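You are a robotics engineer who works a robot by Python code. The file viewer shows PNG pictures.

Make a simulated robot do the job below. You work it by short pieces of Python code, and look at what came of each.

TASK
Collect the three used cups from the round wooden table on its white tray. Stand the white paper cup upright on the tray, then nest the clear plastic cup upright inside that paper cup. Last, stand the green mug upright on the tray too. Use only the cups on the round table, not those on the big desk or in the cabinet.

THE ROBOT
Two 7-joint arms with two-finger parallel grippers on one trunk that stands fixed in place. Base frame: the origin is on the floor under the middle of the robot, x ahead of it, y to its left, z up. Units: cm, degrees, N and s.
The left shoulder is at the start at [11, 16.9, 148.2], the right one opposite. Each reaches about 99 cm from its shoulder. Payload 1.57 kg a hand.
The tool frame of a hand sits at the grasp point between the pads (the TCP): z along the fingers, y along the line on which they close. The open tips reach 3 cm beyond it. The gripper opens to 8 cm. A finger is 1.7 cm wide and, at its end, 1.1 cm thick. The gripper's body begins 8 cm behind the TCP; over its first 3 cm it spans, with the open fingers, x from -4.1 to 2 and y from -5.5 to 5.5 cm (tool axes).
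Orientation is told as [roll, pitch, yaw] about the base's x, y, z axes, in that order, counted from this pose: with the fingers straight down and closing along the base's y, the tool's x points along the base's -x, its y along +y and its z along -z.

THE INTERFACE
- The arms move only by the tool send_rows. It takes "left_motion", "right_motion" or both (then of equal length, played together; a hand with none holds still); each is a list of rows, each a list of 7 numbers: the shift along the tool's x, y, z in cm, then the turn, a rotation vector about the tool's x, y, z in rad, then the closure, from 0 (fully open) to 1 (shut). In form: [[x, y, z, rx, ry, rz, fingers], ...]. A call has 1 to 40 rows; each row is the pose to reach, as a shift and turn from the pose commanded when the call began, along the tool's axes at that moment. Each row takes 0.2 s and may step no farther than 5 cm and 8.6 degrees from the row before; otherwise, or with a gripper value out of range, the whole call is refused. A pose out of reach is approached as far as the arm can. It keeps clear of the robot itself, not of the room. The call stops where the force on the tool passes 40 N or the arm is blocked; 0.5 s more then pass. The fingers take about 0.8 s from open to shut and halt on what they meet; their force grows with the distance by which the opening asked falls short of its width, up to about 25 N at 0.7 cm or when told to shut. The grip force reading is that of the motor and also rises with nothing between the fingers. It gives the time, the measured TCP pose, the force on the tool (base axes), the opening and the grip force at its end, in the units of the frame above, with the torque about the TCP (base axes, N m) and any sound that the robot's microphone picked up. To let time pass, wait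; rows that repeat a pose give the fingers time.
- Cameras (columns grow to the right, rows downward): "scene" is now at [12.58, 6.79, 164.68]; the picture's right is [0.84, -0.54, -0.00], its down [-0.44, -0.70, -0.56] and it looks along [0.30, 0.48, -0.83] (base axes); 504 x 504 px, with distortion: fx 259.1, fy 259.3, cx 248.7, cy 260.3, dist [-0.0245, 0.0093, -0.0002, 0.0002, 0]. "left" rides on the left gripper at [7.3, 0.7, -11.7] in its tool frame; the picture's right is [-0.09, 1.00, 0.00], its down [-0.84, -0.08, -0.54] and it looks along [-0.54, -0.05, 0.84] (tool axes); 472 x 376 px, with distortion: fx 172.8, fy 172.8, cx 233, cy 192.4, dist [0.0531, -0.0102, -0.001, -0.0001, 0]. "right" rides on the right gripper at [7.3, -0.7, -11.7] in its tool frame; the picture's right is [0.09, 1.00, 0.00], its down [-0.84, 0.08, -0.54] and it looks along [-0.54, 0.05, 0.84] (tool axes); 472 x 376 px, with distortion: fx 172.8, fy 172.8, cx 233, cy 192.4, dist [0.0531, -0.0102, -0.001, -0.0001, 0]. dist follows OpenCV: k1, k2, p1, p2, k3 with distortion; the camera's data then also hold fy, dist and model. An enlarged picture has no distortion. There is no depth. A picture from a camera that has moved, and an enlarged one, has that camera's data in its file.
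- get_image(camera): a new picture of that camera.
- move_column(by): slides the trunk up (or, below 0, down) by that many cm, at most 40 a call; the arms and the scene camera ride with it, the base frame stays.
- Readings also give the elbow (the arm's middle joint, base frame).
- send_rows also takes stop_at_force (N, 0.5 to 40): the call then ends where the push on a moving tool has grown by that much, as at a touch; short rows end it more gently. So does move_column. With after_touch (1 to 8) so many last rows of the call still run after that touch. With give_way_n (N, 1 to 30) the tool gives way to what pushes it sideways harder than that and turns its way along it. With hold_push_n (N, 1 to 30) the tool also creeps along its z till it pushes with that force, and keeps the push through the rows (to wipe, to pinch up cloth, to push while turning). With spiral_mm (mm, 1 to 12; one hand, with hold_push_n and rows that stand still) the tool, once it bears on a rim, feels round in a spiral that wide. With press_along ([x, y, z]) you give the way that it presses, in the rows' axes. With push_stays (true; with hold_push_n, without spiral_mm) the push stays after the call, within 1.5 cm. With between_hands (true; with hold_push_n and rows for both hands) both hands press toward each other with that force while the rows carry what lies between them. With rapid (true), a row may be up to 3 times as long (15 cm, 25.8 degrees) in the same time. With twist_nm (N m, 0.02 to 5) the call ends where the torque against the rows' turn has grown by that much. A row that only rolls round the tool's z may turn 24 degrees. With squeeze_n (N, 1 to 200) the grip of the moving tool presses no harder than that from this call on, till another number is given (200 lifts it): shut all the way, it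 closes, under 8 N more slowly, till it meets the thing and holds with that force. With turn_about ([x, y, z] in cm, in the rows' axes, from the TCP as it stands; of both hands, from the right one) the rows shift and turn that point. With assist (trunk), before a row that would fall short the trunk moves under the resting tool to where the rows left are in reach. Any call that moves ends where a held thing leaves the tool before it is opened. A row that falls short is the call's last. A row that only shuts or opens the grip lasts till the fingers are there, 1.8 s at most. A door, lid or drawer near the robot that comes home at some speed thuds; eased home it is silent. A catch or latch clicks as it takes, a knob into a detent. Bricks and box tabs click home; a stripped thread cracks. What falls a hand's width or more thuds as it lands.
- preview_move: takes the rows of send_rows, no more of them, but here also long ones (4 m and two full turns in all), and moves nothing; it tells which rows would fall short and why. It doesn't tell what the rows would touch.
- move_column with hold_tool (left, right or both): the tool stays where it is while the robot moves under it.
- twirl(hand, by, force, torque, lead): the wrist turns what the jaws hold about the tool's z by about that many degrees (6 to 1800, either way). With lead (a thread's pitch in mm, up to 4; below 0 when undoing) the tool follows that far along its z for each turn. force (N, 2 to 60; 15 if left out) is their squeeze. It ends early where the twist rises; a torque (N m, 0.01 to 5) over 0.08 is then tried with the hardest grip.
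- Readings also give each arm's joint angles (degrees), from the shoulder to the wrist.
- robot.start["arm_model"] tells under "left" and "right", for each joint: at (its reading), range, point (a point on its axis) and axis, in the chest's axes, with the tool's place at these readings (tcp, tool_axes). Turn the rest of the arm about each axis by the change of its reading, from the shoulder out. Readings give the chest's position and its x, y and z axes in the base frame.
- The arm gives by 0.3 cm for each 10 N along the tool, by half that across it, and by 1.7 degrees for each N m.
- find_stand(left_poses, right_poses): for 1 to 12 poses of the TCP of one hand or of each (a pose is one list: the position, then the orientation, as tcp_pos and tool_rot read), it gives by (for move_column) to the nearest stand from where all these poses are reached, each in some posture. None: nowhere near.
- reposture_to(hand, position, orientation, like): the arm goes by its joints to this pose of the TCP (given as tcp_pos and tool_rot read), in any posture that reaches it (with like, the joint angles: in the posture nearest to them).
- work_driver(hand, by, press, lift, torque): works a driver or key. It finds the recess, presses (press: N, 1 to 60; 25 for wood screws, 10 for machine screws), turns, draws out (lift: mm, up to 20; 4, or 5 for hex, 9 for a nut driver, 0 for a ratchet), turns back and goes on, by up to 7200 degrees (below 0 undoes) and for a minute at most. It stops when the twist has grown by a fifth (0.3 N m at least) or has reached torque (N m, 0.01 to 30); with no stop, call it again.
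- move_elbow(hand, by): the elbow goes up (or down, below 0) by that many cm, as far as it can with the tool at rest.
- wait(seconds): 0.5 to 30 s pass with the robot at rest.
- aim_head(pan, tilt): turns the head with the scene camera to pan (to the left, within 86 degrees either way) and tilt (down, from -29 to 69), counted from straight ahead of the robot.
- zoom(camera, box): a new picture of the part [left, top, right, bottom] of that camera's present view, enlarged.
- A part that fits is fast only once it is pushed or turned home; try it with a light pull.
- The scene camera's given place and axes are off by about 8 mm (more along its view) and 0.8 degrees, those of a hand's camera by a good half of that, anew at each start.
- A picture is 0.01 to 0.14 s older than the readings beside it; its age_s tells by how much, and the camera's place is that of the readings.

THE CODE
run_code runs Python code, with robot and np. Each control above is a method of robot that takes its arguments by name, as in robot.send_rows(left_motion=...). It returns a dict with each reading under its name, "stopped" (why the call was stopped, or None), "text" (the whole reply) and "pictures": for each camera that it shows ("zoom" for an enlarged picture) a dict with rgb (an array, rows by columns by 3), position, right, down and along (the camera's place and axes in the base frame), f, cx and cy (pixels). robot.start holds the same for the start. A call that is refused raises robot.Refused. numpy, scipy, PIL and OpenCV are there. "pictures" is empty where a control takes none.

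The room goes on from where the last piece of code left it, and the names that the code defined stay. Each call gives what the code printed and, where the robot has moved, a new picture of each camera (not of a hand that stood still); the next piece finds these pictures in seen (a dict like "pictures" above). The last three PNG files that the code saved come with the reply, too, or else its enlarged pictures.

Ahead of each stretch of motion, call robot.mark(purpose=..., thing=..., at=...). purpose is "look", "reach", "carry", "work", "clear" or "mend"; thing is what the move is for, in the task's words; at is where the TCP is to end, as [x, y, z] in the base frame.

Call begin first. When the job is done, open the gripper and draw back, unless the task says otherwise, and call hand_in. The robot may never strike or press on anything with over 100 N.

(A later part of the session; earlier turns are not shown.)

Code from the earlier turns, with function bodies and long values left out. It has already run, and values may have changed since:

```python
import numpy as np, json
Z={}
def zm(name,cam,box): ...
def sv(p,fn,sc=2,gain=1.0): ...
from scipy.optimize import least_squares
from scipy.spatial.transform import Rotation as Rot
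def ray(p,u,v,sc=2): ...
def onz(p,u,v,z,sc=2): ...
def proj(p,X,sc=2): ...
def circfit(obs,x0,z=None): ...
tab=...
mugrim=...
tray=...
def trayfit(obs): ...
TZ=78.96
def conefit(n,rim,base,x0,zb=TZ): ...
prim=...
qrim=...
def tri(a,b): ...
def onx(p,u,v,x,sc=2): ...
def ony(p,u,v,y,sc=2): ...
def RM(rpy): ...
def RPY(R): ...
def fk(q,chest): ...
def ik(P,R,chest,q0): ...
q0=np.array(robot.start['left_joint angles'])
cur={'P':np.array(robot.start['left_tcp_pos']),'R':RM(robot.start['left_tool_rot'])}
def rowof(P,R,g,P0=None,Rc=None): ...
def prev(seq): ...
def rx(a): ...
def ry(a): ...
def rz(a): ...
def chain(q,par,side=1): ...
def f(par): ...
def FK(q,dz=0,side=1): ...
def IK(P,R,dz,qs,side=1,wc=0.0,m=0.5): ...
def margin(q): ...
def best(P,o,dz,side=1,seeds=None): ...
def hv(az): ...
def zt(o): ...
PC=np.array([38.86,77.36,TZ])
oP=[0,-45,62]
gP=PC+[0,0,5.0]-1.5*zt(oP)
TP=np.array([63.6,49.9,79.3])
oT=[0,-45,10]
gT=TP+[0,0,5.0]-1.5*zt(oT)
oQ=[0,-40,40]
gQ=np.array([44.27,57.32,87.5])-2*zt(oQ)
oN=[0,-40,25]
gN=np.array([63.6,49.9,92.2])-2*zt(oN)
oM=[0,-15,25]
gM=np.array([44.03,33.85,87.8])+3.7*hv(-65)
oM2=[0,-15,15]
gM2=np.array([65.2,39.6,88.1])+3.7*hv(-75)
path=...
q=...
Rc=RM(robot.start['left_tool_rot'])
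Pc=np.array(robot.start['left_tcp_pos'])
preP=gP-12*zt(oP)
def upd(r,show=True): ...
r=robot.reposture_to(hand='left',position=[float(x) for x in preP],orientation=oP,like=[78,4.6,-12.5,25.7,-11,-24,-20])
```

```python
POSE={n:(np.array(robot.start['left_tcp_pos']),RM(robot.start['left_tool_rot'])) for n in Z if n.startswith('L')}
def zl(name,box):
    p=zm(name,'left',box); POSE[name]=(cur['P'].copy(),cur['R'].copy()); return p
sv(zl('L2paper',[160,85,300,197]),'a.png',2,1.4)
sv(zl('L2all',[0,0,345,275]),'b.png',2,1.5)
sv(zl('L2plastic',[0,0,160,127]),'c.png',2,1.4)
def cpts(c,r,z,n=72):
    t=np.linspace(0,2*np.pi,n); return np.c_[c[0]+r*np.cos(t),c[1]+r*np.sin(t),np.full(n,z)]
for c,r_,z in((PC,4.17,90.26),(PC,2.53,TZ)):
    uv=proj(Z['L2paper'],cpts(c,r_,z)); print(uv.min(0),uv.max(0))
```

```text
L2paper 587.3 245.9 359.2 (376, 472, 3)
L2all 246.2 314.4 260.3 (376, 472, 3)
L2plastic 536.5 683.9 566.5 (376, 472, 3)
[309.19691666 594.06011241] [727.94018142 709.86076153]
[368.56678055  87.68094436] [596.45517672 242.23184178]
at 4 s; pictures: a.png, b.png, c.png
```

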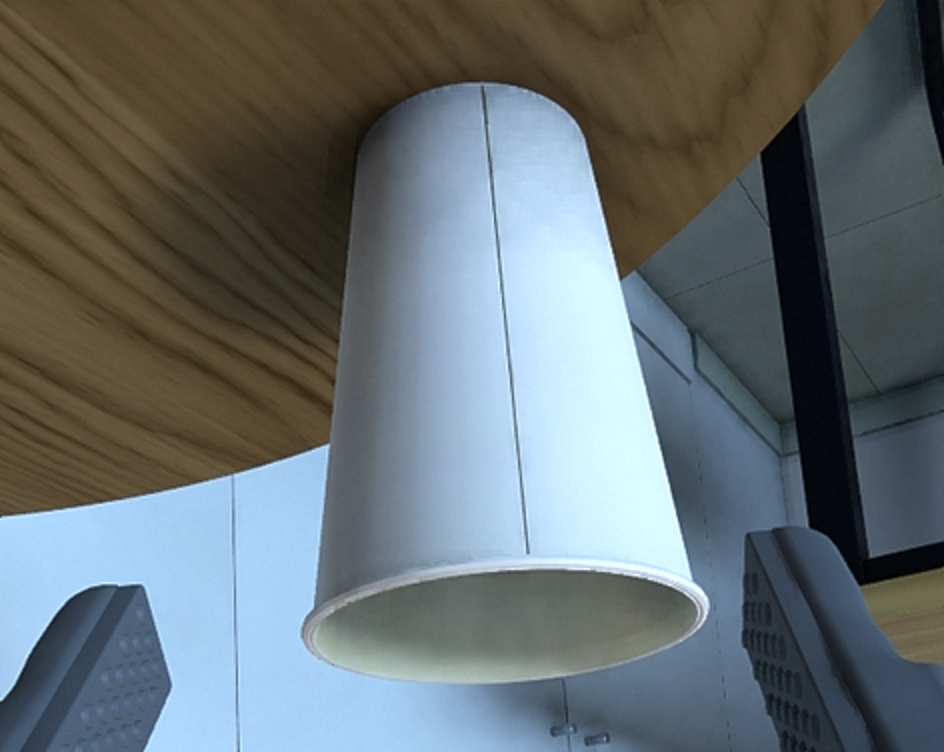

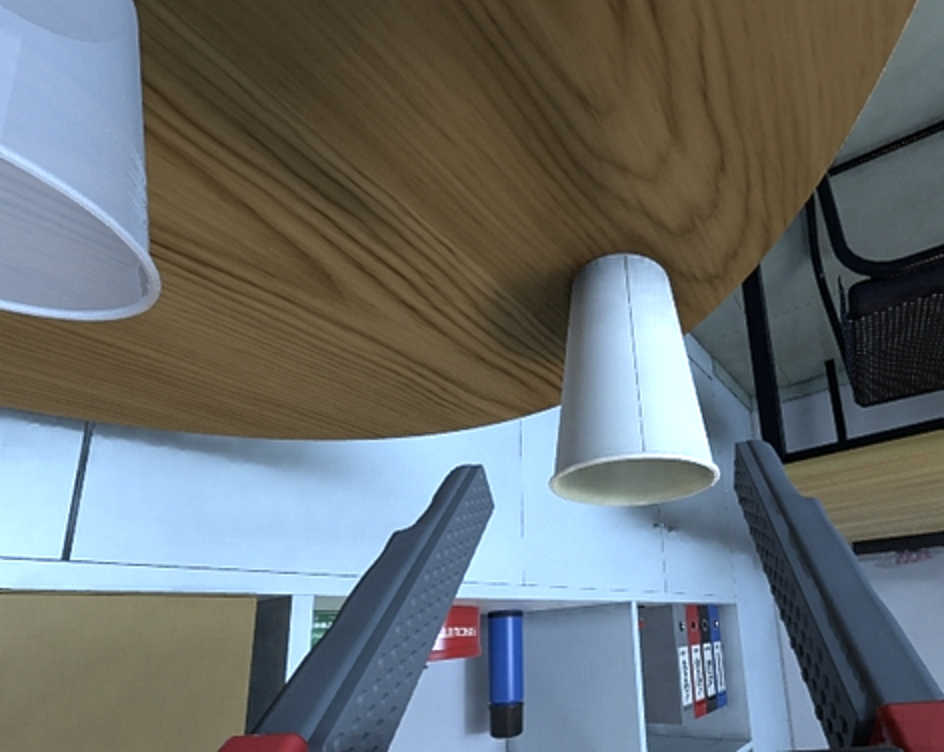

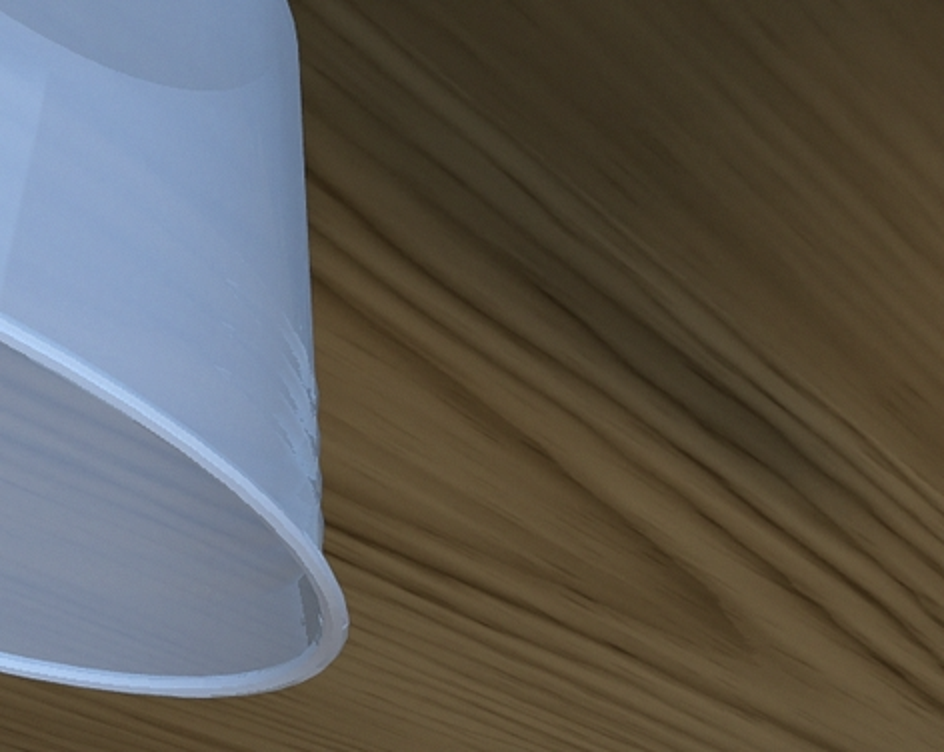

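```python
def corr(p,c):
    A=np.c_[p['right'],p['down'],p['along']]; A2=A@Rot.from_rotvec(np.radians(c[3:6])).as_matrix()
    return dict(position=np.array(p['position'])+A@c[:3],right=A2[:,0],down=A2[:,1],along=A2[:,2],f=p['f'],cx=p['cx'],cy=p['cy'])
def dcurve(uv,pts):
    a=uv[:-1];b=uv[1:];d=b-a; out=[]
    for P in np.array(pts,float):
        t=np.clip(((P-a)*d).sum(1)/(d*d).sum(1),0,1); e=P-(a+t[:,None]*d); i=np.argmin((e*e).sum(1))
        out.append((d[i,0]*e[i,1]-d[i,1]*e[i,0])/np.linalg.norm(d[i]))
    return np.array(out)
def circres(p,c,r,z,pts):
    X=cpts(c,r,z,241); w=(X-p['position'])@p['along']; X=X[w>2]
    return dcurve(proj(p,X),pts)
OBS=[(n,'table',pts) for n,pts in tab]+[(n,'mugrim',pts) for n,pts in mugrim]
OBS+=[('L2all','table',[(0,406),(100,422),(220,436),(350,440),(470,428),(555,407),(690,332),(760,264),(830,167),(880,75),(914,3)]),
('Lpaper','prim',prim),('Lpaper','pbase',[(212,335),(218,295),(240,252),(275,215),(218,372)]),
('L2paper','prim',[(302,632),(312,610),(350,591),(420,569),(500,559),(580,560),(650,570),(695,586),(710,606),(695,633),(640,660),(560,679),(470,685),(390,680),(330,663)]),
('L2paper','pbase',[(360,150),(385,112),(430,89),(480,82),(530,90),(570,115),(585,140)]),
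('Lplastic','qrim',qrim),('Lplastic','qbase',[(490,372),(440,355),(410,305),(410,260),(545,348),(568,295),(485,197),(520,206)]),
('L2plastic','qrim',[(0,315),(100,372),(200,438),(280,505),(330,565),(349,620),(335,660),(290,688),(210,699),(100,692),(0,675)]),
('L2plastic','qbase',[(30,28),(100,67),(180,89),(240,88)]),
('Lmug','mugbase',[(470,171),(540,185),(610,235),(655,300),(667,360)]),('Smug','mugbase',[(290,680),(340,711),(410,724),(470,711),(515,675)])]
FING=[('L2paper',(-1,1),(144,585)),('L2paper',(-1,-1),(171,684)),('L2paper',(1,1),(746,533)),('L2paper',(1,-1),(742,643))]
names=['L']*6+['R']*6+['S']*6
def unpack(x):
    return dict(L=x[0:6],R=x[6:12],S=x[12:18],tab=x[18:22],pap=x[22:27],pla=x[27:32],mug=x[32:37],tray=x[37:43],fin=x[43:47])
def geo(u,k):
    tz=u['tab'][2]
    return {'table':(u['tab'][:2],u['tab'][3],tz),'mugrim':(u['mug'][:2],u['mug'][3],tz+u['mug'][2]),'mugbase':(u['mug'][:2],u['mug'][4],tz+0.3),
    'prim':(u['pap'][:2],u['pap'][3],tz+u['pap'][2]),'pbase':(u['pap'][:2],u['pap'][4],tz),'qrim':(u['pla'][:2],u['pla'][3],tz+u['pla'][2]),'qbase':(u['pla'][:2],u['pla'][4],tz+.05)}[k]
def res(x,verbose=False):
    u=unpack(x); r=[]; C={n:corr(Z[n],u[n[0]]) for n in Z}
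    for n,k,pts in OBS:
        c,rr,z=geo(u,k); e=circres(C[n],c,rr,z,pts)/(3.0 if k!='table' else 2.0); r+=list(e)
        if verbose: print(n,k,np.round(np.sqrt(np.mean(e**2)),2))
    t=u['tray']; c,s_=np.cos(t[3]),np.sin(t[3])
    for n,pts in tray:
        for a_,b_ in pts:
            P=onz(C[n],a_,b_,t[2])[:2]-t[:2]; r.append(max(abs(c*P[0]+s_*P[1])-t[4],abs(-s_*P[0]+c*P[1])-t[5])/0.15)
    for n,(sy,sx),uv in FING:
        P,R=POSE[n]; f_=u['fin']; e=(proj(C[n],P+R@[f_[3]+sx*f_[0],sy*f_[1],f_[2]])[0]-uv)/2; r+=list(e)
        if verbose: print('finger',np.round(e,1))
    r+=list((u['fin']-[.85,4.05,3,0])/[.1,.1,.15,.05])
    r+=list(u['L']/[.35,.35,.35,.35,.35,.35])+list(u['R']/[.35,.35,.35,.35,.35,.35])+list(u['S']/[.5,.5,.8,.6,.6,.6])
    return np.array(r)
X0=np.r_[np.zeros(18),50.36,55.96,78.96,30.35, 38.86,77.36,11.3,4.17,2.53, 44.27,57.32,8.5,3.47,2.06, 44.03,33.85,9.45,3.93,3.9, 64.73,44.53,80.81,.112,8.95,12.71, .85,4.05,3,0]
sol=least_squares(res,X0,loss='soft_l1',max_nfev=25); X1=sol.x; U=unpack(X1); res(X1,True)
sd=unpack(np.sqrt(np.diag(np.linalg.inv(sol.jac.T@sol.jac))))
for k in U: print(k,np.round(U[k],2),np.round(sd[k],2))
```

```text
Ltable table 1.33
Stray table 1.1
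Rtray table 0.83
Smug table 1.22
Lmug mugrim 0.76
Smug mugrim 0.45
Rmug mugrim 0.55
L2all table 0.46
Lpaper prim 0.64
Lpaper pbase 0.43
L2paper prim 0.81
L2paper pbase 0.2
Lplastic qrim 0.59
Lplastic qbase 0.59
L2plastic qrim 1.01
L2plastic qbase 0.48
Lmug mugbase 0.79
Smug mugbase 0.34
finger [-0.4 -0.2]
finger [0.4 1.1]
finger [-0.3  0.1]
finger [ 0.2 -1.6]
L [ 0.49 -0.33  0.06 -0.23  0.21  0.06] [0.05 0.1  0.08 0.11 0.17 0.11]
R [ 0.05  0.04  0.54 -0.11 -0.23  0.07] [0.24 0.24 0.25 0.23 0.2  0.23]
S [ 0.04  0.53 -0.32  0.22 -0.06 -0.1 ] [0.3  0.34 0.37 0.18 0.19 0.26]
tab [50.73 56.51 77.92 30.81] [0.13 0.14 0.1  0.08]
pap [38.98 78.37 11.21  4.27  2.62] [0.04 0.07 0.06 0.02 0.04]
pla [44.51 57.93  8.4   3.56  2.1 ] [0.07 0.09 0.05 0.02 0.03]
mug [44.27 34.07  9.53  4.    3.78] [0.12 0.14 0.1  0.02 0.05]
tray [65.39 44.96 79.65  0.11  9.11 12.9 ] [0.16 0.15 0.15 0.   0.05 0.06]
fin [ 0.81  4.04  2.92 -0.02] [0.02 0.04 0.15 0.05]
at 4 s; pictures: none, as the robot has not moved
```

```python
from scipy.spatial.transform import Slerp
from scipy.ndimage import gaussian_filter1d
def traj(wps,g0=None,vmax=3.0,wmax=6.0,round_cm=1.5,ease=True):
    """wps: list of (P,R,g). smooth path from the present pose; returns list of (P,R,g)"""
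    Ps=[cur['P']]+[np.array(w[0],float) for w in wps]; Rs=[cur['R']]+[w[1] for w in wps]
    gs=[cur.get('g',0.0) if g0 is None else g0]+[w[2] for w in wps]
    L=[0]
    for i in range(1,len(Ps)):
        L.append(L[-1]+max(np.linalg.norm(Ps[i]-Ps[i-1]),np.degrees(Rot.from_matrix(Rs[i-1].T@Rs[i]).magnitude())*vmax/wmax,1e-3))
    L=np.array(L); N=800; s=np.linspace(0,L[-1],N)
    Pd=np.array([np.interp(s,L,np.array(Ps)[:,k]) for k in range(3)]).T
    rv=(Rot.from_matrix(Rs[0]).inv()*Slerp(L,Rot.from_matrix(Rs))(s)).as_rotvec()
    D=np.c_[Pd,rv]
    if round_cm>0 and len(wps)>1:
        sg=round_cm/(L[-1]/N); k=min(int(4*sg)+1,N-1)
        E=np.r_[2*D[0]-D[k:0:-1],D,2*D[-1]-D[-2:-k-2:-1]]; D=gaussian_filter1d(E,sg,axis=0)[k:k+N]
    n=int(np.ceil(L[-1]/vmax))+(2 if ease else 0); w=np.ones(n)
    if ease and n>=5: w[0]=.35;w[1]=.75;w[-1]=.25;w[-2]=.65
    t=np.cumsum(w)/w.sum()*L[-1]
    out=[]
    for ti in t:
        d=np.array([np.interp(ti,s,D[:,k]) for k in range(6)])
        out.append((d[:3],Rs[0]@Rot.from_rotvec(d[3:]).as_matrix(),float(np.interp(ti,L,gs))))
    return out
def torows(T): return [rowof(P,R,g) for P,R,g in T]
def go(T,**kw):
    r=robot.send_rows(left_motion=torows(T),**kw); cur['g']=T[-1][2]; upd(r); return r
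def check(T): print(len(T),robot.preview_move(left_motion=torows(T))['text'])
cur['g']=0.0
TZ=U['tab'][2]; PC=np.r_[U['pap'][:2],TZ]
RP=RM(oP); gP=PC+[0,0,5.0]-1.5*RP[:,2]
print(gP,RP.T@(gP-cur['P']))
T=traj([(gP-8.5*RP[:,2],RP,0),(gP,RP,0)],vmax=1.8,round_cm=1.0); check(T)
robot.mark(purpose='reach',thing='white paper cup',at=[float(x) for x in gP])
r=go(T); print(RP.T@(gP-cur['P']))
sv(zl('L3',[110,60,370,267]),'a.png',2,1.4)
```

```text
[38.48181816 77.42999901 83.97572274] [-0.04671705  0.52115826 13.30394709]
10 every row is in reach
{'stopped': None, 't': 7.7, 'left_tcp_pos': [38.38, 77.57, 84.23], 'left_tool_rot': [0.0, -44.9, 62.0], 'left_wrist_force': [0.2, 0.2, -0.3], 'left_ft_torque': [-0.02, -0.01, -0.01], 'left_grip_width': 7.98, 'left_finger_force': 0.1, 'left_joint angles': [84.4, 13.7, -10.1, 8.3, -8.4, -10.6, -9.6], 'left_elbow': [22.33, 45.1, 107.99], "left joints allow a turn about the tool's z of": [330.0, -180.0], 'trunk travel left (down, up)': [-79.5, 9.5], 'chest position': [0.45, 0.23, 139.58], 'chest axes': [[1.0, 0.0, -0.0025], [0.0, 1.0, -0.0014], [0.0025, 0.0014, 1.0]], 'head pan, tilt': [57.6, 55.6]}
[ 0.23340893 -0.15562658  0.12619343]
L3 320.8 223.8 238.8 (376, 472, 3)
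at 8 s; pictures: scene, left, a.png
```

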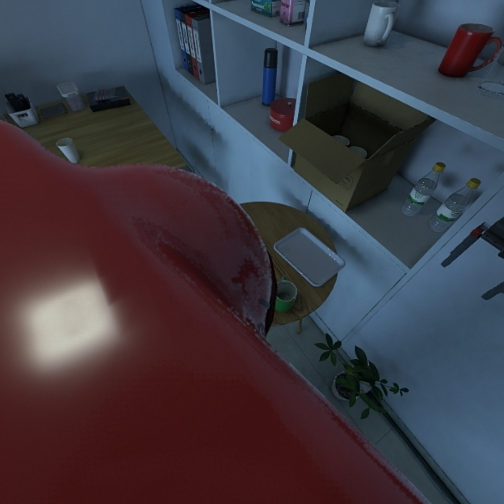

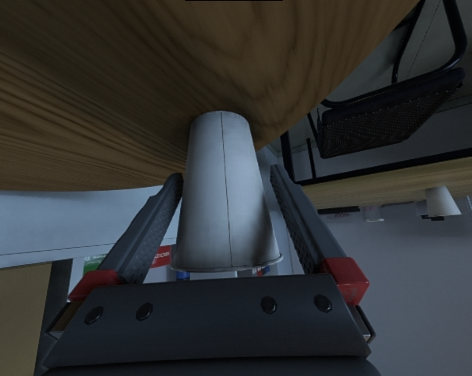

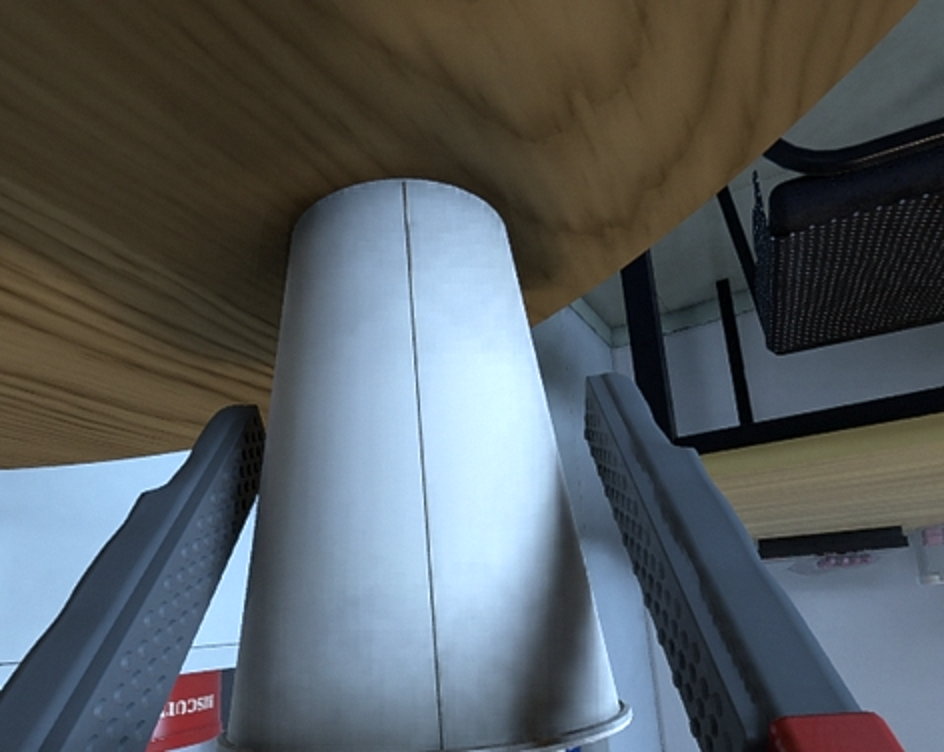

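```python
OBS+=[('L3','table',[(0,469),(100,462),(185,449),(535,324),(640,257),(760,157),(850,72),(916,3)]),
('L3','pbase',[(292,235),(310,207),(350,186),(400,178),(450,185),(490,205),(507,230)]),
('L3','prim',[(632,714),(620,702),(620,727),(217,741),(228,730)])]
sol=least_squares(res,X1,loss='soft_l1',max_nfev=15); X1=sol.x; U=unpack(X1); res(X1,True)
for k in U: print(k,np.round(U[k],2))
TZ=U['tab'][2]; PC=np.r_[U['pap'][:2],TZ]
print('cup axis at h5 in tool frame',cur['R'].T@(PC+[0,0,5]-cur['P']))
```

```text
Ltable table 1.29
Stray table 1.09
Rtray table 0.85
Smug table 1.2
Lmug mugrim 0.74
Smug mugrim 0.45
Rmug mugrim 0.54
L2all table 0.61
Lpaper prim 0.66
Lpaper pbase 0.4
L2paper prim 0.83
L2paper pbase 0.36
Lplastic qrim 0.77
Lplastic qbase 0.62
L2plastic qrim 1.07
L2plastic qbase 0.57
Lmug mugbase 0.74
Smug mugbase 0.37
L3 table 0.76
L3 pbase 0.65
L3 prim 0.54
finger [-0.3 -0.5]
finger [0.4 1. ]
finger [-0.1  0.5]
finger [ 0.2 -1.1]
L [ 0.46 -0.41  0.1  -0.34  0.31 -0.04]
R [ 0.16  0.06  0.6  -0.13 -0.21  0.08]
S [ 0.06  0.48 -0.14  0.26 -0.05 -0.11]
tab [50.81 56.59 77.97 30.78]
pap [38.97 78.35 11.13  4.27  2.63]
pla [44.54 57.96  8.31  3.57  2.08]
mug [44.36 34.15  9.51  3.99  3.76]
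tray [65.45 45.05 79.69  0.11  9.1  12.89]
fin [ 0.81  4.04  2.98 -0.  ]
cup axis at h5 in tool frame [ 0.19992745 -0.15589557  1.57693919]
at 8 s; pictures: none, as the robot has not moved
```

```python
r=robot.send_rows(left_motion=[[0.1,-0.15,0.05,0,0,0,0.0],[0.1,-0.15,0.05,0,0,0,1.0],[0.1,-0.15,0.05,0,0,0,1.0]],squeeze_n=3.5); cur['g']=1.0; upd(r)
sv(zl('L4',[110,60,370,290]),'a.png',2,1.4)
```

```text
{'stopped': None, 't': 10.6, 'left_tcp_pos': [38.44, 77.44, 84.08], 'left_tool_rot': [0.1, -45.0, 61.9], 'left_wrist_force': [-0.1, -0.4, 0.8], 'left_mean force': [-0.1, -0.05, 0.27], 'left_ft_torque': [0.01, 0.01, 0.01], 'left_grip_width': 6.22, 'left_finger_force': 3.4, 'left_joint angles': [84.0, 13.8, -9.9, 8.1, -8.5, -10.4, -9.2], 'left_elbow': [22.32, 44.81, 107.99], "left joints allow a turn about the tool's z of": [330.0, -180.0], 'trunk travel left (down, up)': [-79.5, 9.5], 'chest position': [0.45, 0.22, 139.58], 'chest axes': [[1.0, 0.0, -0.0025], [0.0, 1.0, -0.0014], [0.0025, 0.0014, 1.0]], 'head pan, tilt': [57.6, 55.6]}
L4 289.0 225.0 215.2 (376, 472, 3)
at 11 s; pictures: scene, left, a.png
```

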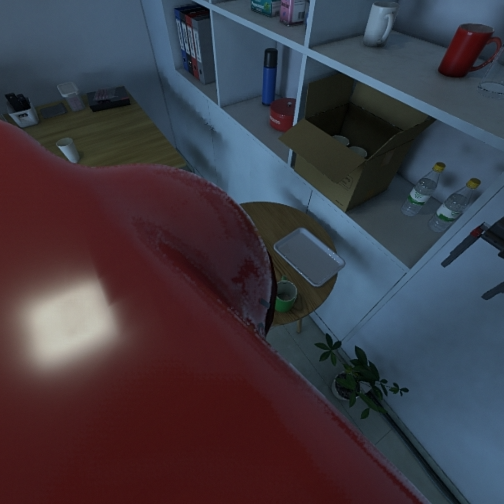

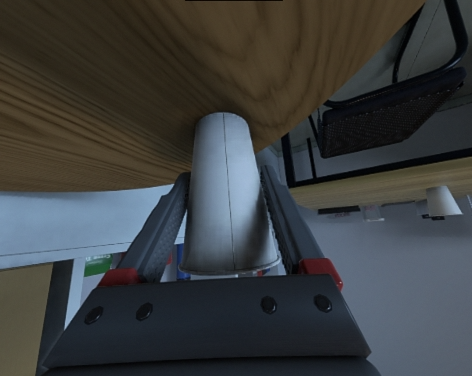

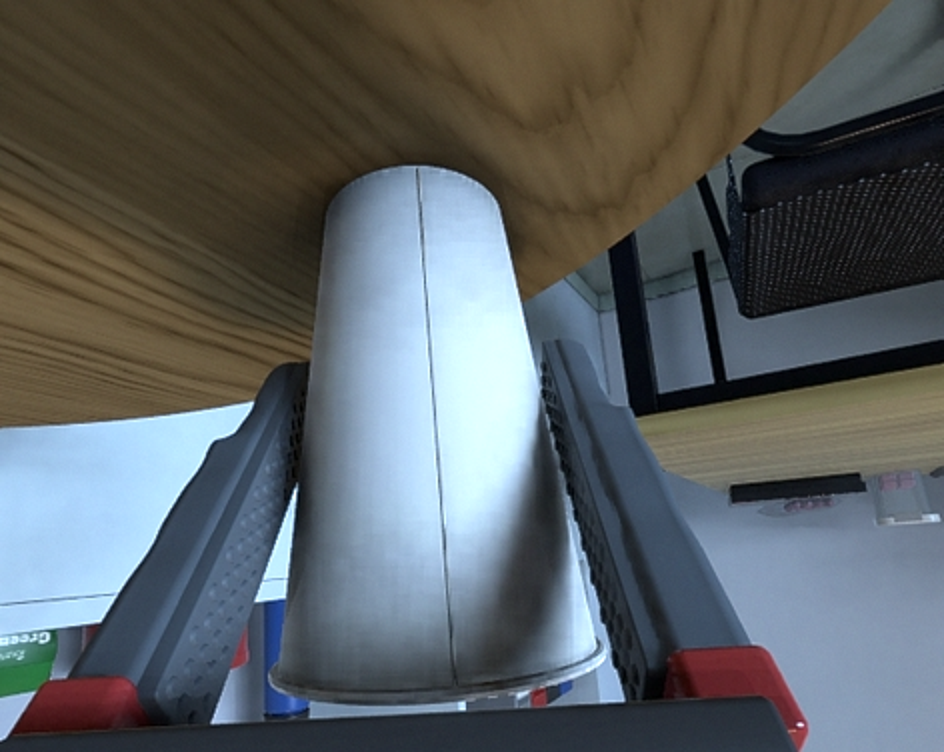

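```python
def traypt(a,b):
    t=U['tray']; c,s=np.cos(t[3]),np.sin(t[3]); return np.array([t[0]+c*a-s*b,t[1]+s*a+c*b])
offP=cur['R'].T@(PC-cur['P']); offP[1]=0   # cup base in the tool frame
TP=np.r_[traypt(-0.5,5.6),TZ+0.25]; RT=RM([0,-45,10]); gT=TP-RT@offP; print(offP,TP,gT)
P0=cur['P'].copy()
T=traj([(P0+[0.8,-0.5,6],RM([0,-45,60]),1),(np.array([54,66,P0[2]+7.5]),RM([0,-45,36]),1),(gT+[-0.3,0.6,6],RM([0,-45,11]),1),(gT+[0,0,1.0],RT,1)],vmax=2.6,round_cm=2.0); check(T)
for P,R,g in T: print(np.round(P,1),'cam',np.round(P+R@[7.3,.7,-11.7],1),'base',np.round(P+R@offP,1))
robot.mark(purpose='carry',thing='white paper cup',at=[float(x) for x in gT])
r=go(T,squeeze_n=2.5)
sv(zl('L5',[110,60,370,290]),'a.png',2,1.4)
sv(zm('S5','scene',[258,205,352,299]),'b.png',2,1.6)
sv(zm('R5','right',[312,30,472,168]),'c.png',2,1.6)
```

```text
[3.57085077 0.         5.06727467] [64.32653837 50.55877892 78.22186805] [63.28448228 50.37503632 84.32994513]
21 every row is in reach
[38.6 77.4 84.9] cam [31.6 65.9 88. ] base [39.1 78.3 78.8]
[38.8 77.2 86.7] cam [31.7 65.8 89.9] base [39.3 78.1 80.6]
[39.4 76.8 88.8] cam [32.1 65.5 91.9] base [39.9 77.7 82.7]
[40.7 75.9 90. ] cam [32.9 64.9 93.1] base [41.3 76.8 83.9]
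[42.5 74.5 90.4] cam [34.2 64.  93.5] base [43.1 75.4 84.3]
[44.5 73.  90.6] cam [35.6 63.  93.7] base [45.2 73.9 84.5]
[46.5 71.6 90.8] cam [37.  62.  93.9] base [47.2 72.4 84.7]
[48.5 70.1 91. ] cam [38.5 61.1 94.1] base [49.2 70.8 84.9]
[50.5 68.6 91.2] cam [40.  60.2 94.3] base [51.2 69.3 85.1]
[52.4 67.1 91.4] cam [41.4 59.3 94.5] base [53.2 67.8 85.3]
[54.1 65.4 91.5] cam [42.7 58.2 94.6] base [55.  66.  85.3]
[55.5 63.4 91.4] cam [43.7 56.9 94.5] base [56.4 64.  85.2]
[56.8 61.3 91.2] cam [44.6 55.6 94.3] base [57.7 61.8 85.1]
[58.1 59.2 91. ] cam [45.6 54.2 94.1] base [59.  59.6 84.9]
[59.3 57.1 90.8] cam [46.6 52.9 93.9] base [60.3 57.4 84.7]
[60.6 54.9 90.7] cam [47.6 51.5 93.8] base [61.6 55.3 84.5]
[61.8 52.9 90.3] cam [48.6 50.3 93.5] base [62.8 53.2 84.2]
[62.7 51.4 89.4] cam [49.4 49.4 92.5] base [63.7 51.6 83.3]
[63.1 50.7 87.5] cam [49.8 48.9 90.6] base [64.2 50.9 81.4]
[63.2 50.5 85.9] cam [49.9 48.8 89. ] base [64.3 50.6 79.8]
[63.3 50.4 85.3] cam [49.9 48.7 88.4] base [64.3 50.6 79.2]
{'stopped': None, 't': 15.2, 'left_tcp_pos': [63.3, 50.35, 85.33], 'left_tool_rot': [0.0, -45.2, 10.0], 'left_wrist_force': [0.4, -0.1, 0.3], 'left_ft_torque': [0.04, 0.02, -0.03], 'left_grip_width': 6.2, 'left_finger_force': 2.1, 'left_joint angles': [72.7, 9.8, -18.7, 11.6, 2.3, -16.5, -52.5], 'left_elbow': [31.83, 33.91, 107.24], "left joints allow a turn about the tool's z of": [130.0, -220.0], 'trunk travel left (down, up)': [-79.5, 9.5], 'chest position': [0.38, 0.13, 139.71], 'chest axes': [[1.0, 0.0, -0.0029], [0.0, 1.0, -0.0011], [0.0029, 0.0011, 1.0]], 'head pan, tilt': [57.6, 55.6]}
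L5 289.0 225.0 215.2 (376, 472, 3)
S5 1382.4 -49.9 296.2 (504, 504, 3)
R5 490.4 -179.2 440.6 (376, 472, 3)
at 15 s; pictures: scene, left, a.png, b.png, c.png
```

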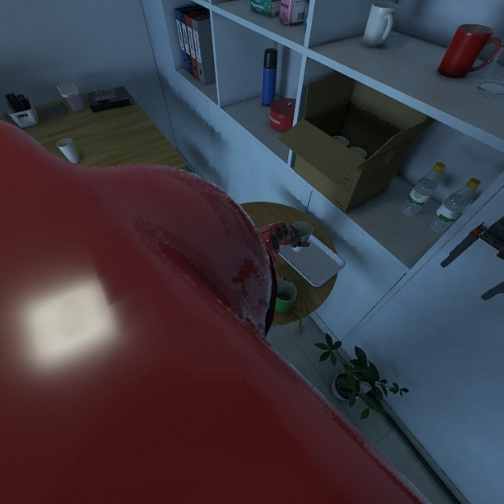

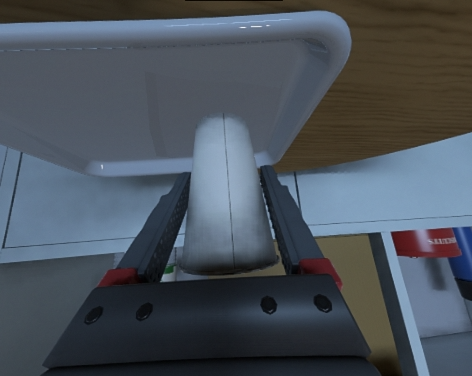

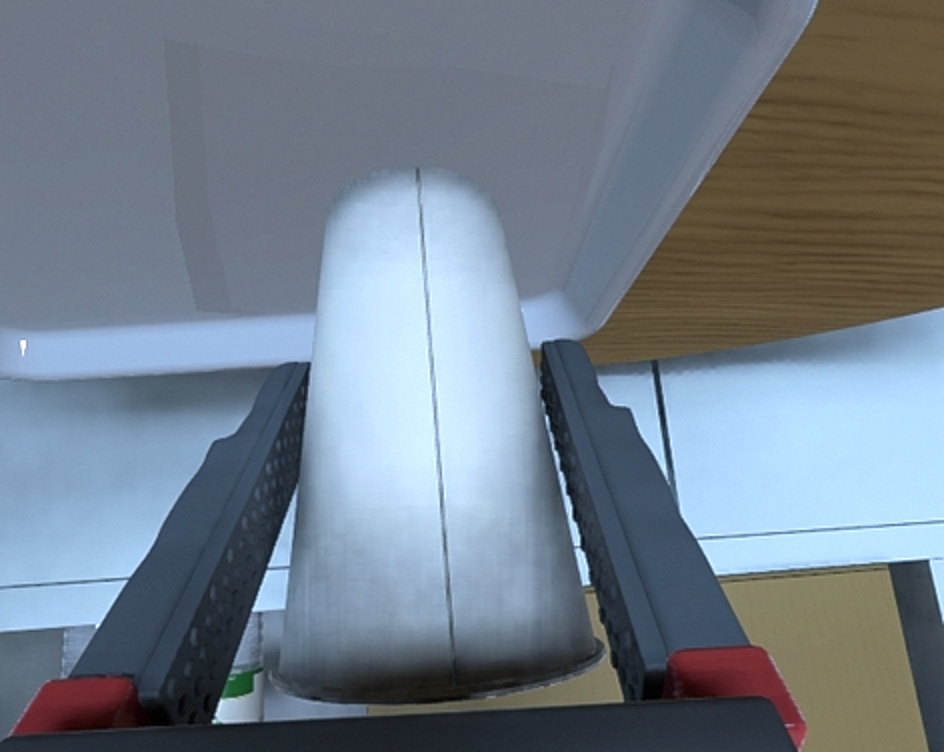

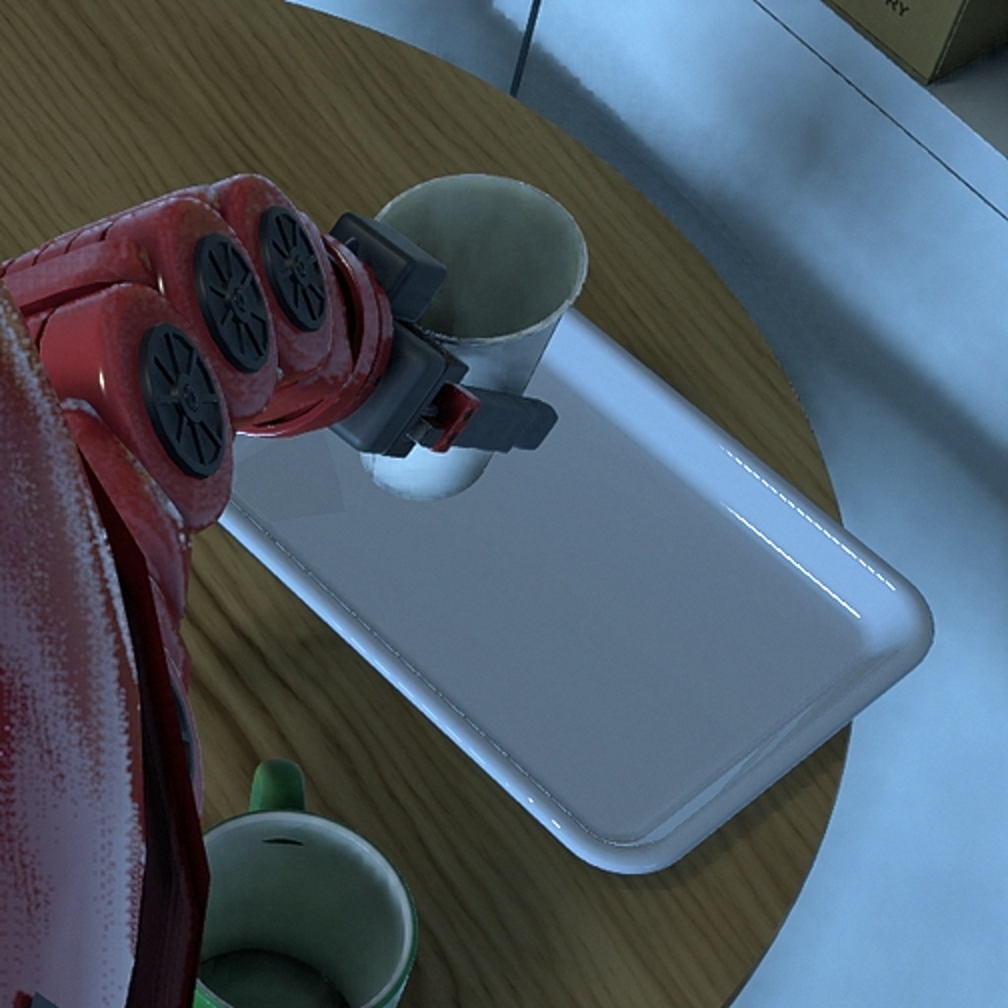

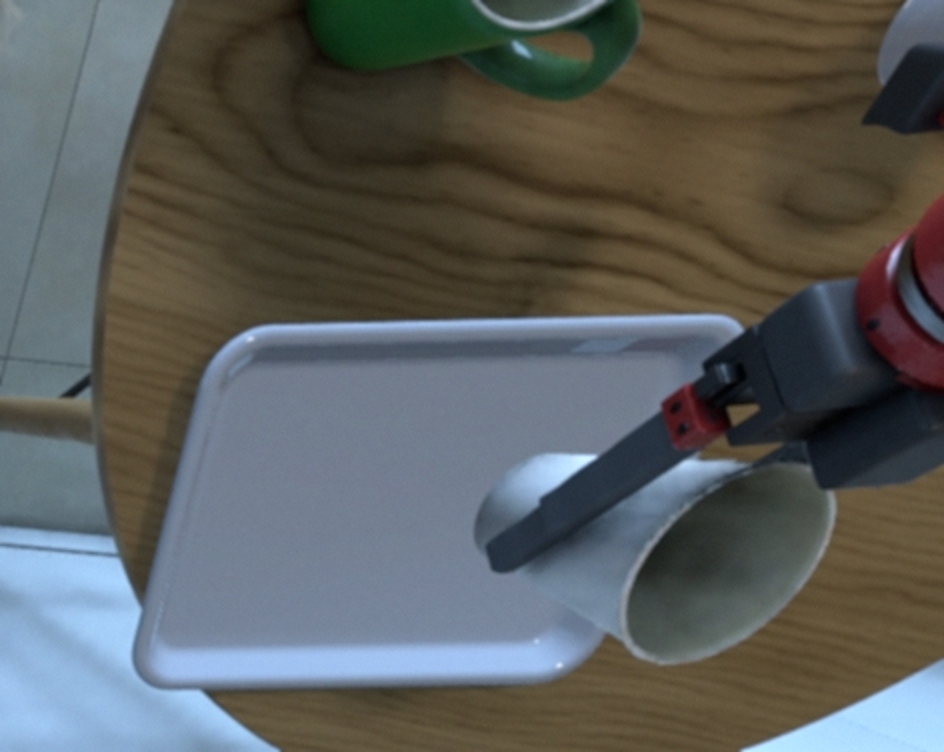

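```python
P0=cur['P'].copy()
T=[(P0+[0,0,-d],cur['R'],1.0) for d in (0.3,0.55,0.75,0.9,1.05,1.15)]
r=go(T,stop_at_force=1.5)
print('base',cur['P']+cur['R']@offP)
sv(zl('L6',[110,60,370,290]),'a.png',2,1.4)
sv(zm('R6','right',[360,85,472,168]),'c.png',2,1.6)
```

```text
{'stopped': "stopped in row 6 (left hand): the force on the tool changed by as much as was asked; the commanded pose now lies on the row's line, as far along as the tool got", 't': 17.1, 'left_tcp_pos': [63.32, 50.61, 84.31], 'left_tool_rot': [-0.1, -45.1, 10.1], 'left_wrist_force': [0.0, 0.8, -0.9], 'left_ft_torque': [-0.01, -0.01, 0.03], 'left_grip_width': 6.21, 'left_finger_force': 2.3, 'left_joint angles': [73.2, 10.3, -18.4, 10.3, 3.8, -15.4, -53.1], 'left_elbow': [31.95, 34.29, 107.17], "left joints allow a turn about the tool's z of": [120.0, -220.0], 'trunk travel left (down, up)': [-79.6, 9.4], 'chest position': [0.39, 0.14, 139.7], 'chest axes': [[1.0, 0.0, -0.003], [0.0, 1.0, -0.0012], [0.003, 0.0012, 1.0]], 'head pan, tilt': [57.6, 55.6], 'stopped in row 6 (left hand)': "the force on the tool changed by as much as was asked; the commanded pose now lies on the row's line, as far along as the tool got"}
base [64.37377319 50.78872232 78.20378446]
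L6 289.0 225.0 215.2 (376, 472, 3)
R6 791.3 -559.7 476.4 (376, 472, 3)
at 17 s; pictures: scene, left, a.png, c.png
```

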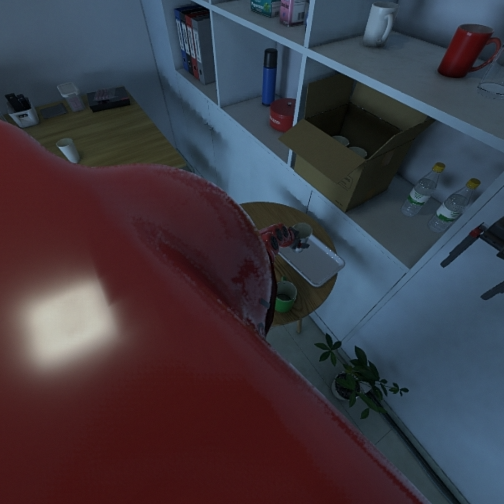

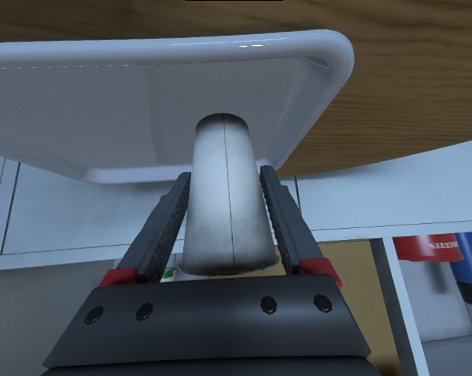

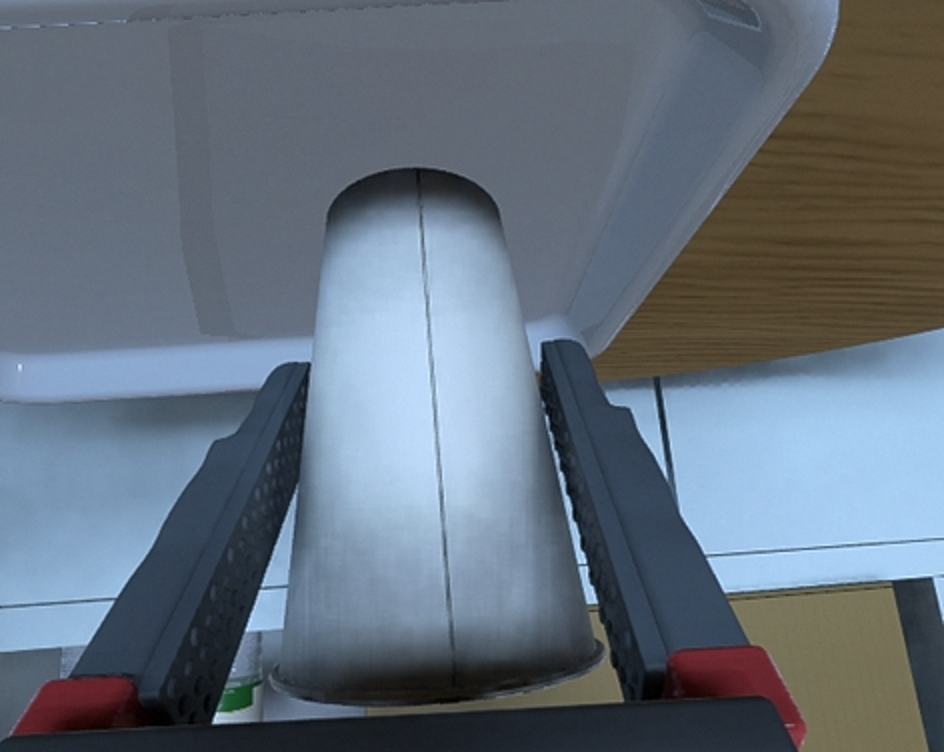

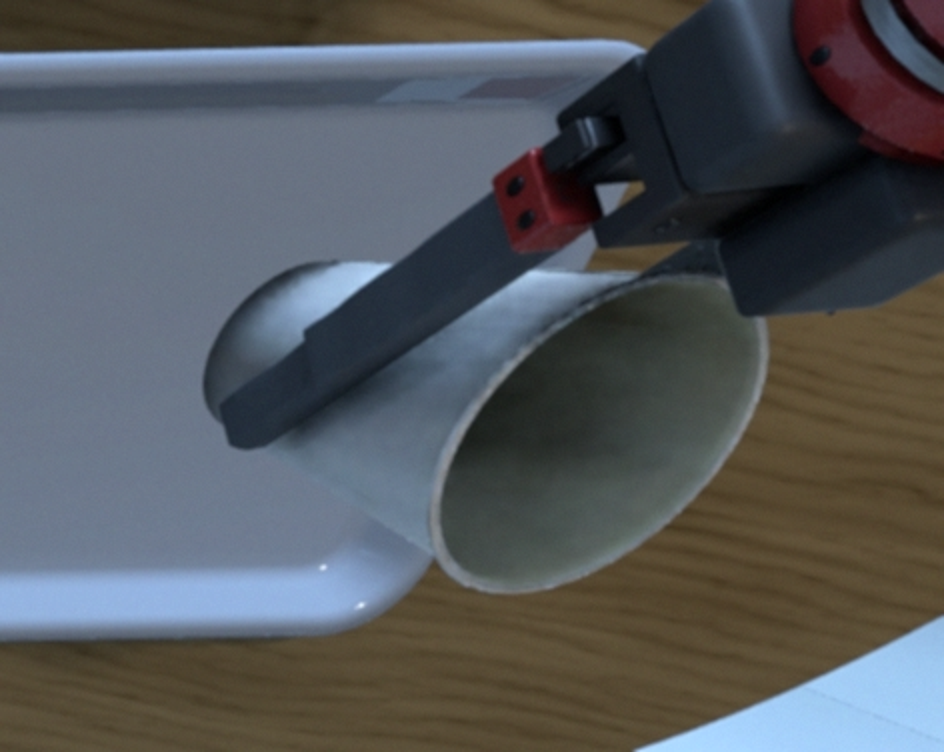

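```python
PCT=cur['P']+cur['R']@offP
oQ=[0,-35,32]; RQ=RM(oQ); QR=np.r_[U['pla'][:2],TZ+U['pla'][2]]
gQ=QR+[0,0,-0.15]-1.9*RQ[:,2]; preQ=gQ-6*RQ[:,2]
P0=cur['P'].copy(); Rn=cur['R'].copy()
T=traj([(P0-9.5*Rn[:,2],Rn,0),(np.array([49,51.5,93.5]),RM([0,-40,21]),0),(preQ,RQ,0)],g0=0,vmax=2.6,round_cm=1.2); check(T)
for P,R,g in T: print(np.round(P,1),'tip',np.round(P+3*R[:,2],1),'cam',np.round(P+R@[7.3,.7,-11.7],1))
robot.mark(purpose='clear',thing='white paper cup',at=[float(x) for x in P0-9.5*Rn[:,2]])
r=robot.send_rows(left_motion=[[0,0,0,0,0,0,0.0]]); cur['g']=0; upd(r)
sv(zl('L7',[110,60,370,290]),'a.png',2,1.4)
```

```text
13 every row is in reach
[62.7 50.5 84.9] tip [64.8 50.9 82.8] cam [49.4 48.9 88. ]
[61.4 50.3 86.2] tip [63.5 50.6 84.1] cam [48.1 48.6 89.3]
[59.7 50.  88. ] tip [61.8 50.3 85.8] cam [46.3 48.3 91.1]
[58.  49.7 89.7] tip [60.1 50.1 87.6] cam [44.6 48.  92.8]
[56.1 49.7 91.1] tip [58.1 50.1 89. ] cam [42.8 47.8 94.3]
[53.9 50.2 91.9] tip [55.8 50.7 89.7] cam [40.8 47.6 95.5]
[51.6 50.8 92.7] tip [53.5 51.4 90.4] cam [38.7 47.5 96.5]
[49.3 51.5 93.3] tip [51.1 52.2 91. ] cam [36.8 47.5 97.5]
[47.1 52.4 93.3] tip [48.8 53.2 91. ] cam [34.9 47.9 97.8]
[44.9 53.5 93.1] tip [46.5 54.3 90.7] cam [33.  48.4 97.9]
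[42.7 54.6 92.8] tip [44.2 55.5 90.4] cam [31.2 48.9 97.9]
[41.2 55.3 92.7] tip [42.7 56.2 90.2] cam [30.  49.3 98. ]
[40.7 55.6 92.6] tip [42.2 56.5 90.1] cam [29.6 49.4 98. ]
{'stopped': None, 't': 17.6, 'left_tcp_pos': [63.34, 50.42, 84.44], 'left_tool_rot': [-0.1, -45.1, 10.1], 'left_wrist_force': [-0.1, 0.0, 0.4], 'left_mean force': [0.34, 0.06, 0.11], 'left_ft_torque': [0.0, -0.01, 0.0], 'left_grip_width': 7.99, 'left_finger_force': 0.0, 'left_joint angles': [73.1, 10.2, -18.4, 10.5, 3.6, -15.5, -53.0], 'left_elbow': [32.26, 34.43, 107.39], "left joints allow a turn about the tool's z of": [120.0, -220.0], 'trunk travel left (down, up)': [-79.6, 9.4], 'chest position': [0.38, 0.13, 139.71], 'chest axes': [[1.0, 0.0, -0.0029], [0.0, 1.0, -0.0011], [0.0029, 0.0011, 1.0]], 'head pan, tilt': [57.6, 55.6]}
L7 289.0 225.0 215.2 (376, 472, 3)
at 18 s; pictures: scene, left, a.png
```

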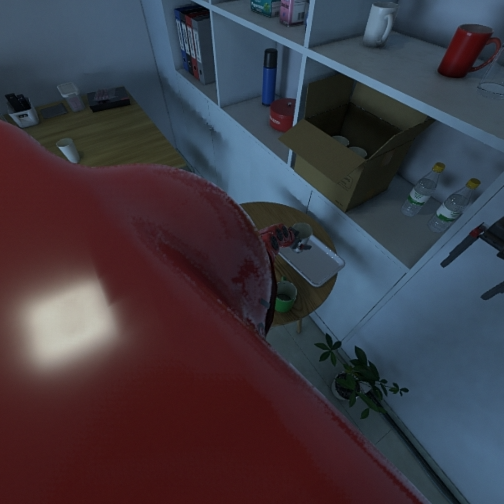

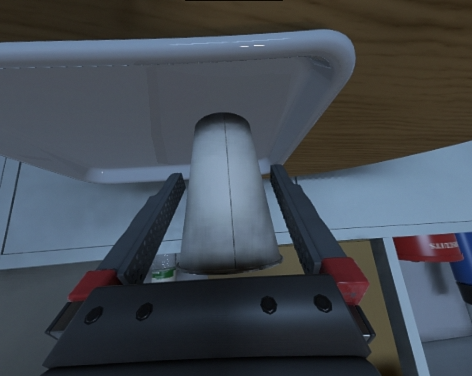

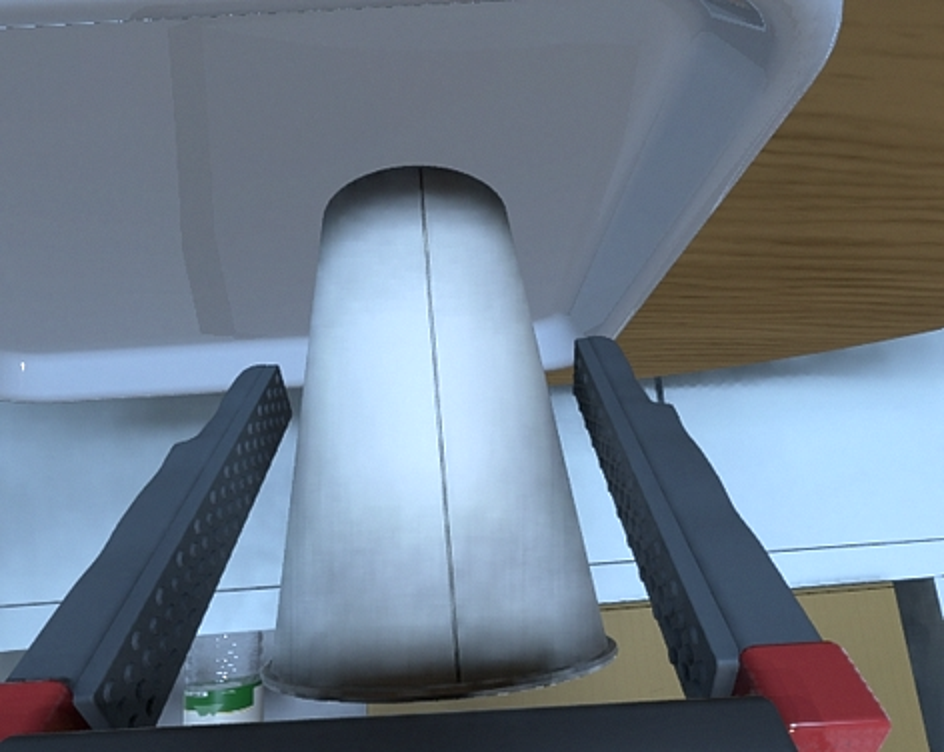

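```python
P0=cur['P'].copy(); Rn=cur['R'].copy()
T=traj([(P0-10*Rn[:,2],Rn,0),(np.array([49,51.5,93.5]),RM([0,-40,21]),0),(preQ,RQ,0)],g0=0,vmax=2.6,round_cm=1.2); check(T)
robot.mark(purpose='reach',thing='clear plastic cup',at=[float(x) for x in gQ])
r=go(T)
sv(zl('L8',[140,60,320,203]),'a.png',2,1.4)
sv(zm('S8','scene',[270,208,330,268]),'b.png',2,1.6)
sv(zm('R8','right',[360,85,472,168]),'c.png',2,1.6)
for c,r_,z in ((QR,U['pla'][3],QR[2]),(QR,U['pla'][4],TZ)):
    uv=proj(corr(Z['L8'],U['L']),cpts(c,r_,z)); print(uv.min(0),uv.max(0))
```

```text
13 every row is in reach
{'stopped': None, 't': 20.7, 'left_tcp_pos': [40.72, 55.46, 92.52], 'left_tool_rot': [0.1, -35.4, 32.0], 'left_wrist_force': [0.5, -0.2, -0.3], 'left_ft_torque': [-0.02, 0.01, 0.04], 'left_grip_width': 7.99, 'left_finger_force': 0.1, 'left_joint angles': [69.9, 2.0, -16.9, 30.0, -10.5, -32.4, -46.6], 'left_elbow': [25.25, 29.15, 107.39], "left joints allow a turn about the tool's z of": [180.0, -240.0], 'trunk travel left (down, up)': [-79.6, 9.4], 'chest position': [0.4, 0.02, 139.71], 'chest axes': [[1.0, 0.0, -0.0026], [0.0, 1.0, -0.0009], [0.0026, 0.0009, 1.0]], 'head pan, tilt': [57.6, 55.6]}
L8 459.2 243.6 345.0 (376, 472, 3)
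S8 2169.1 -178.7 438.9 (504, 504, 3)
R8 791.3 -559.7 476.4 (376, 472, 3)
[299.62818428 402.64024833] [627.44126447 586.63189139]
[365.9468249  154.61946069] [530.4974767  292.64802821]
at 21 s; pictures: scene, left, a.png, b.png, c.png
```

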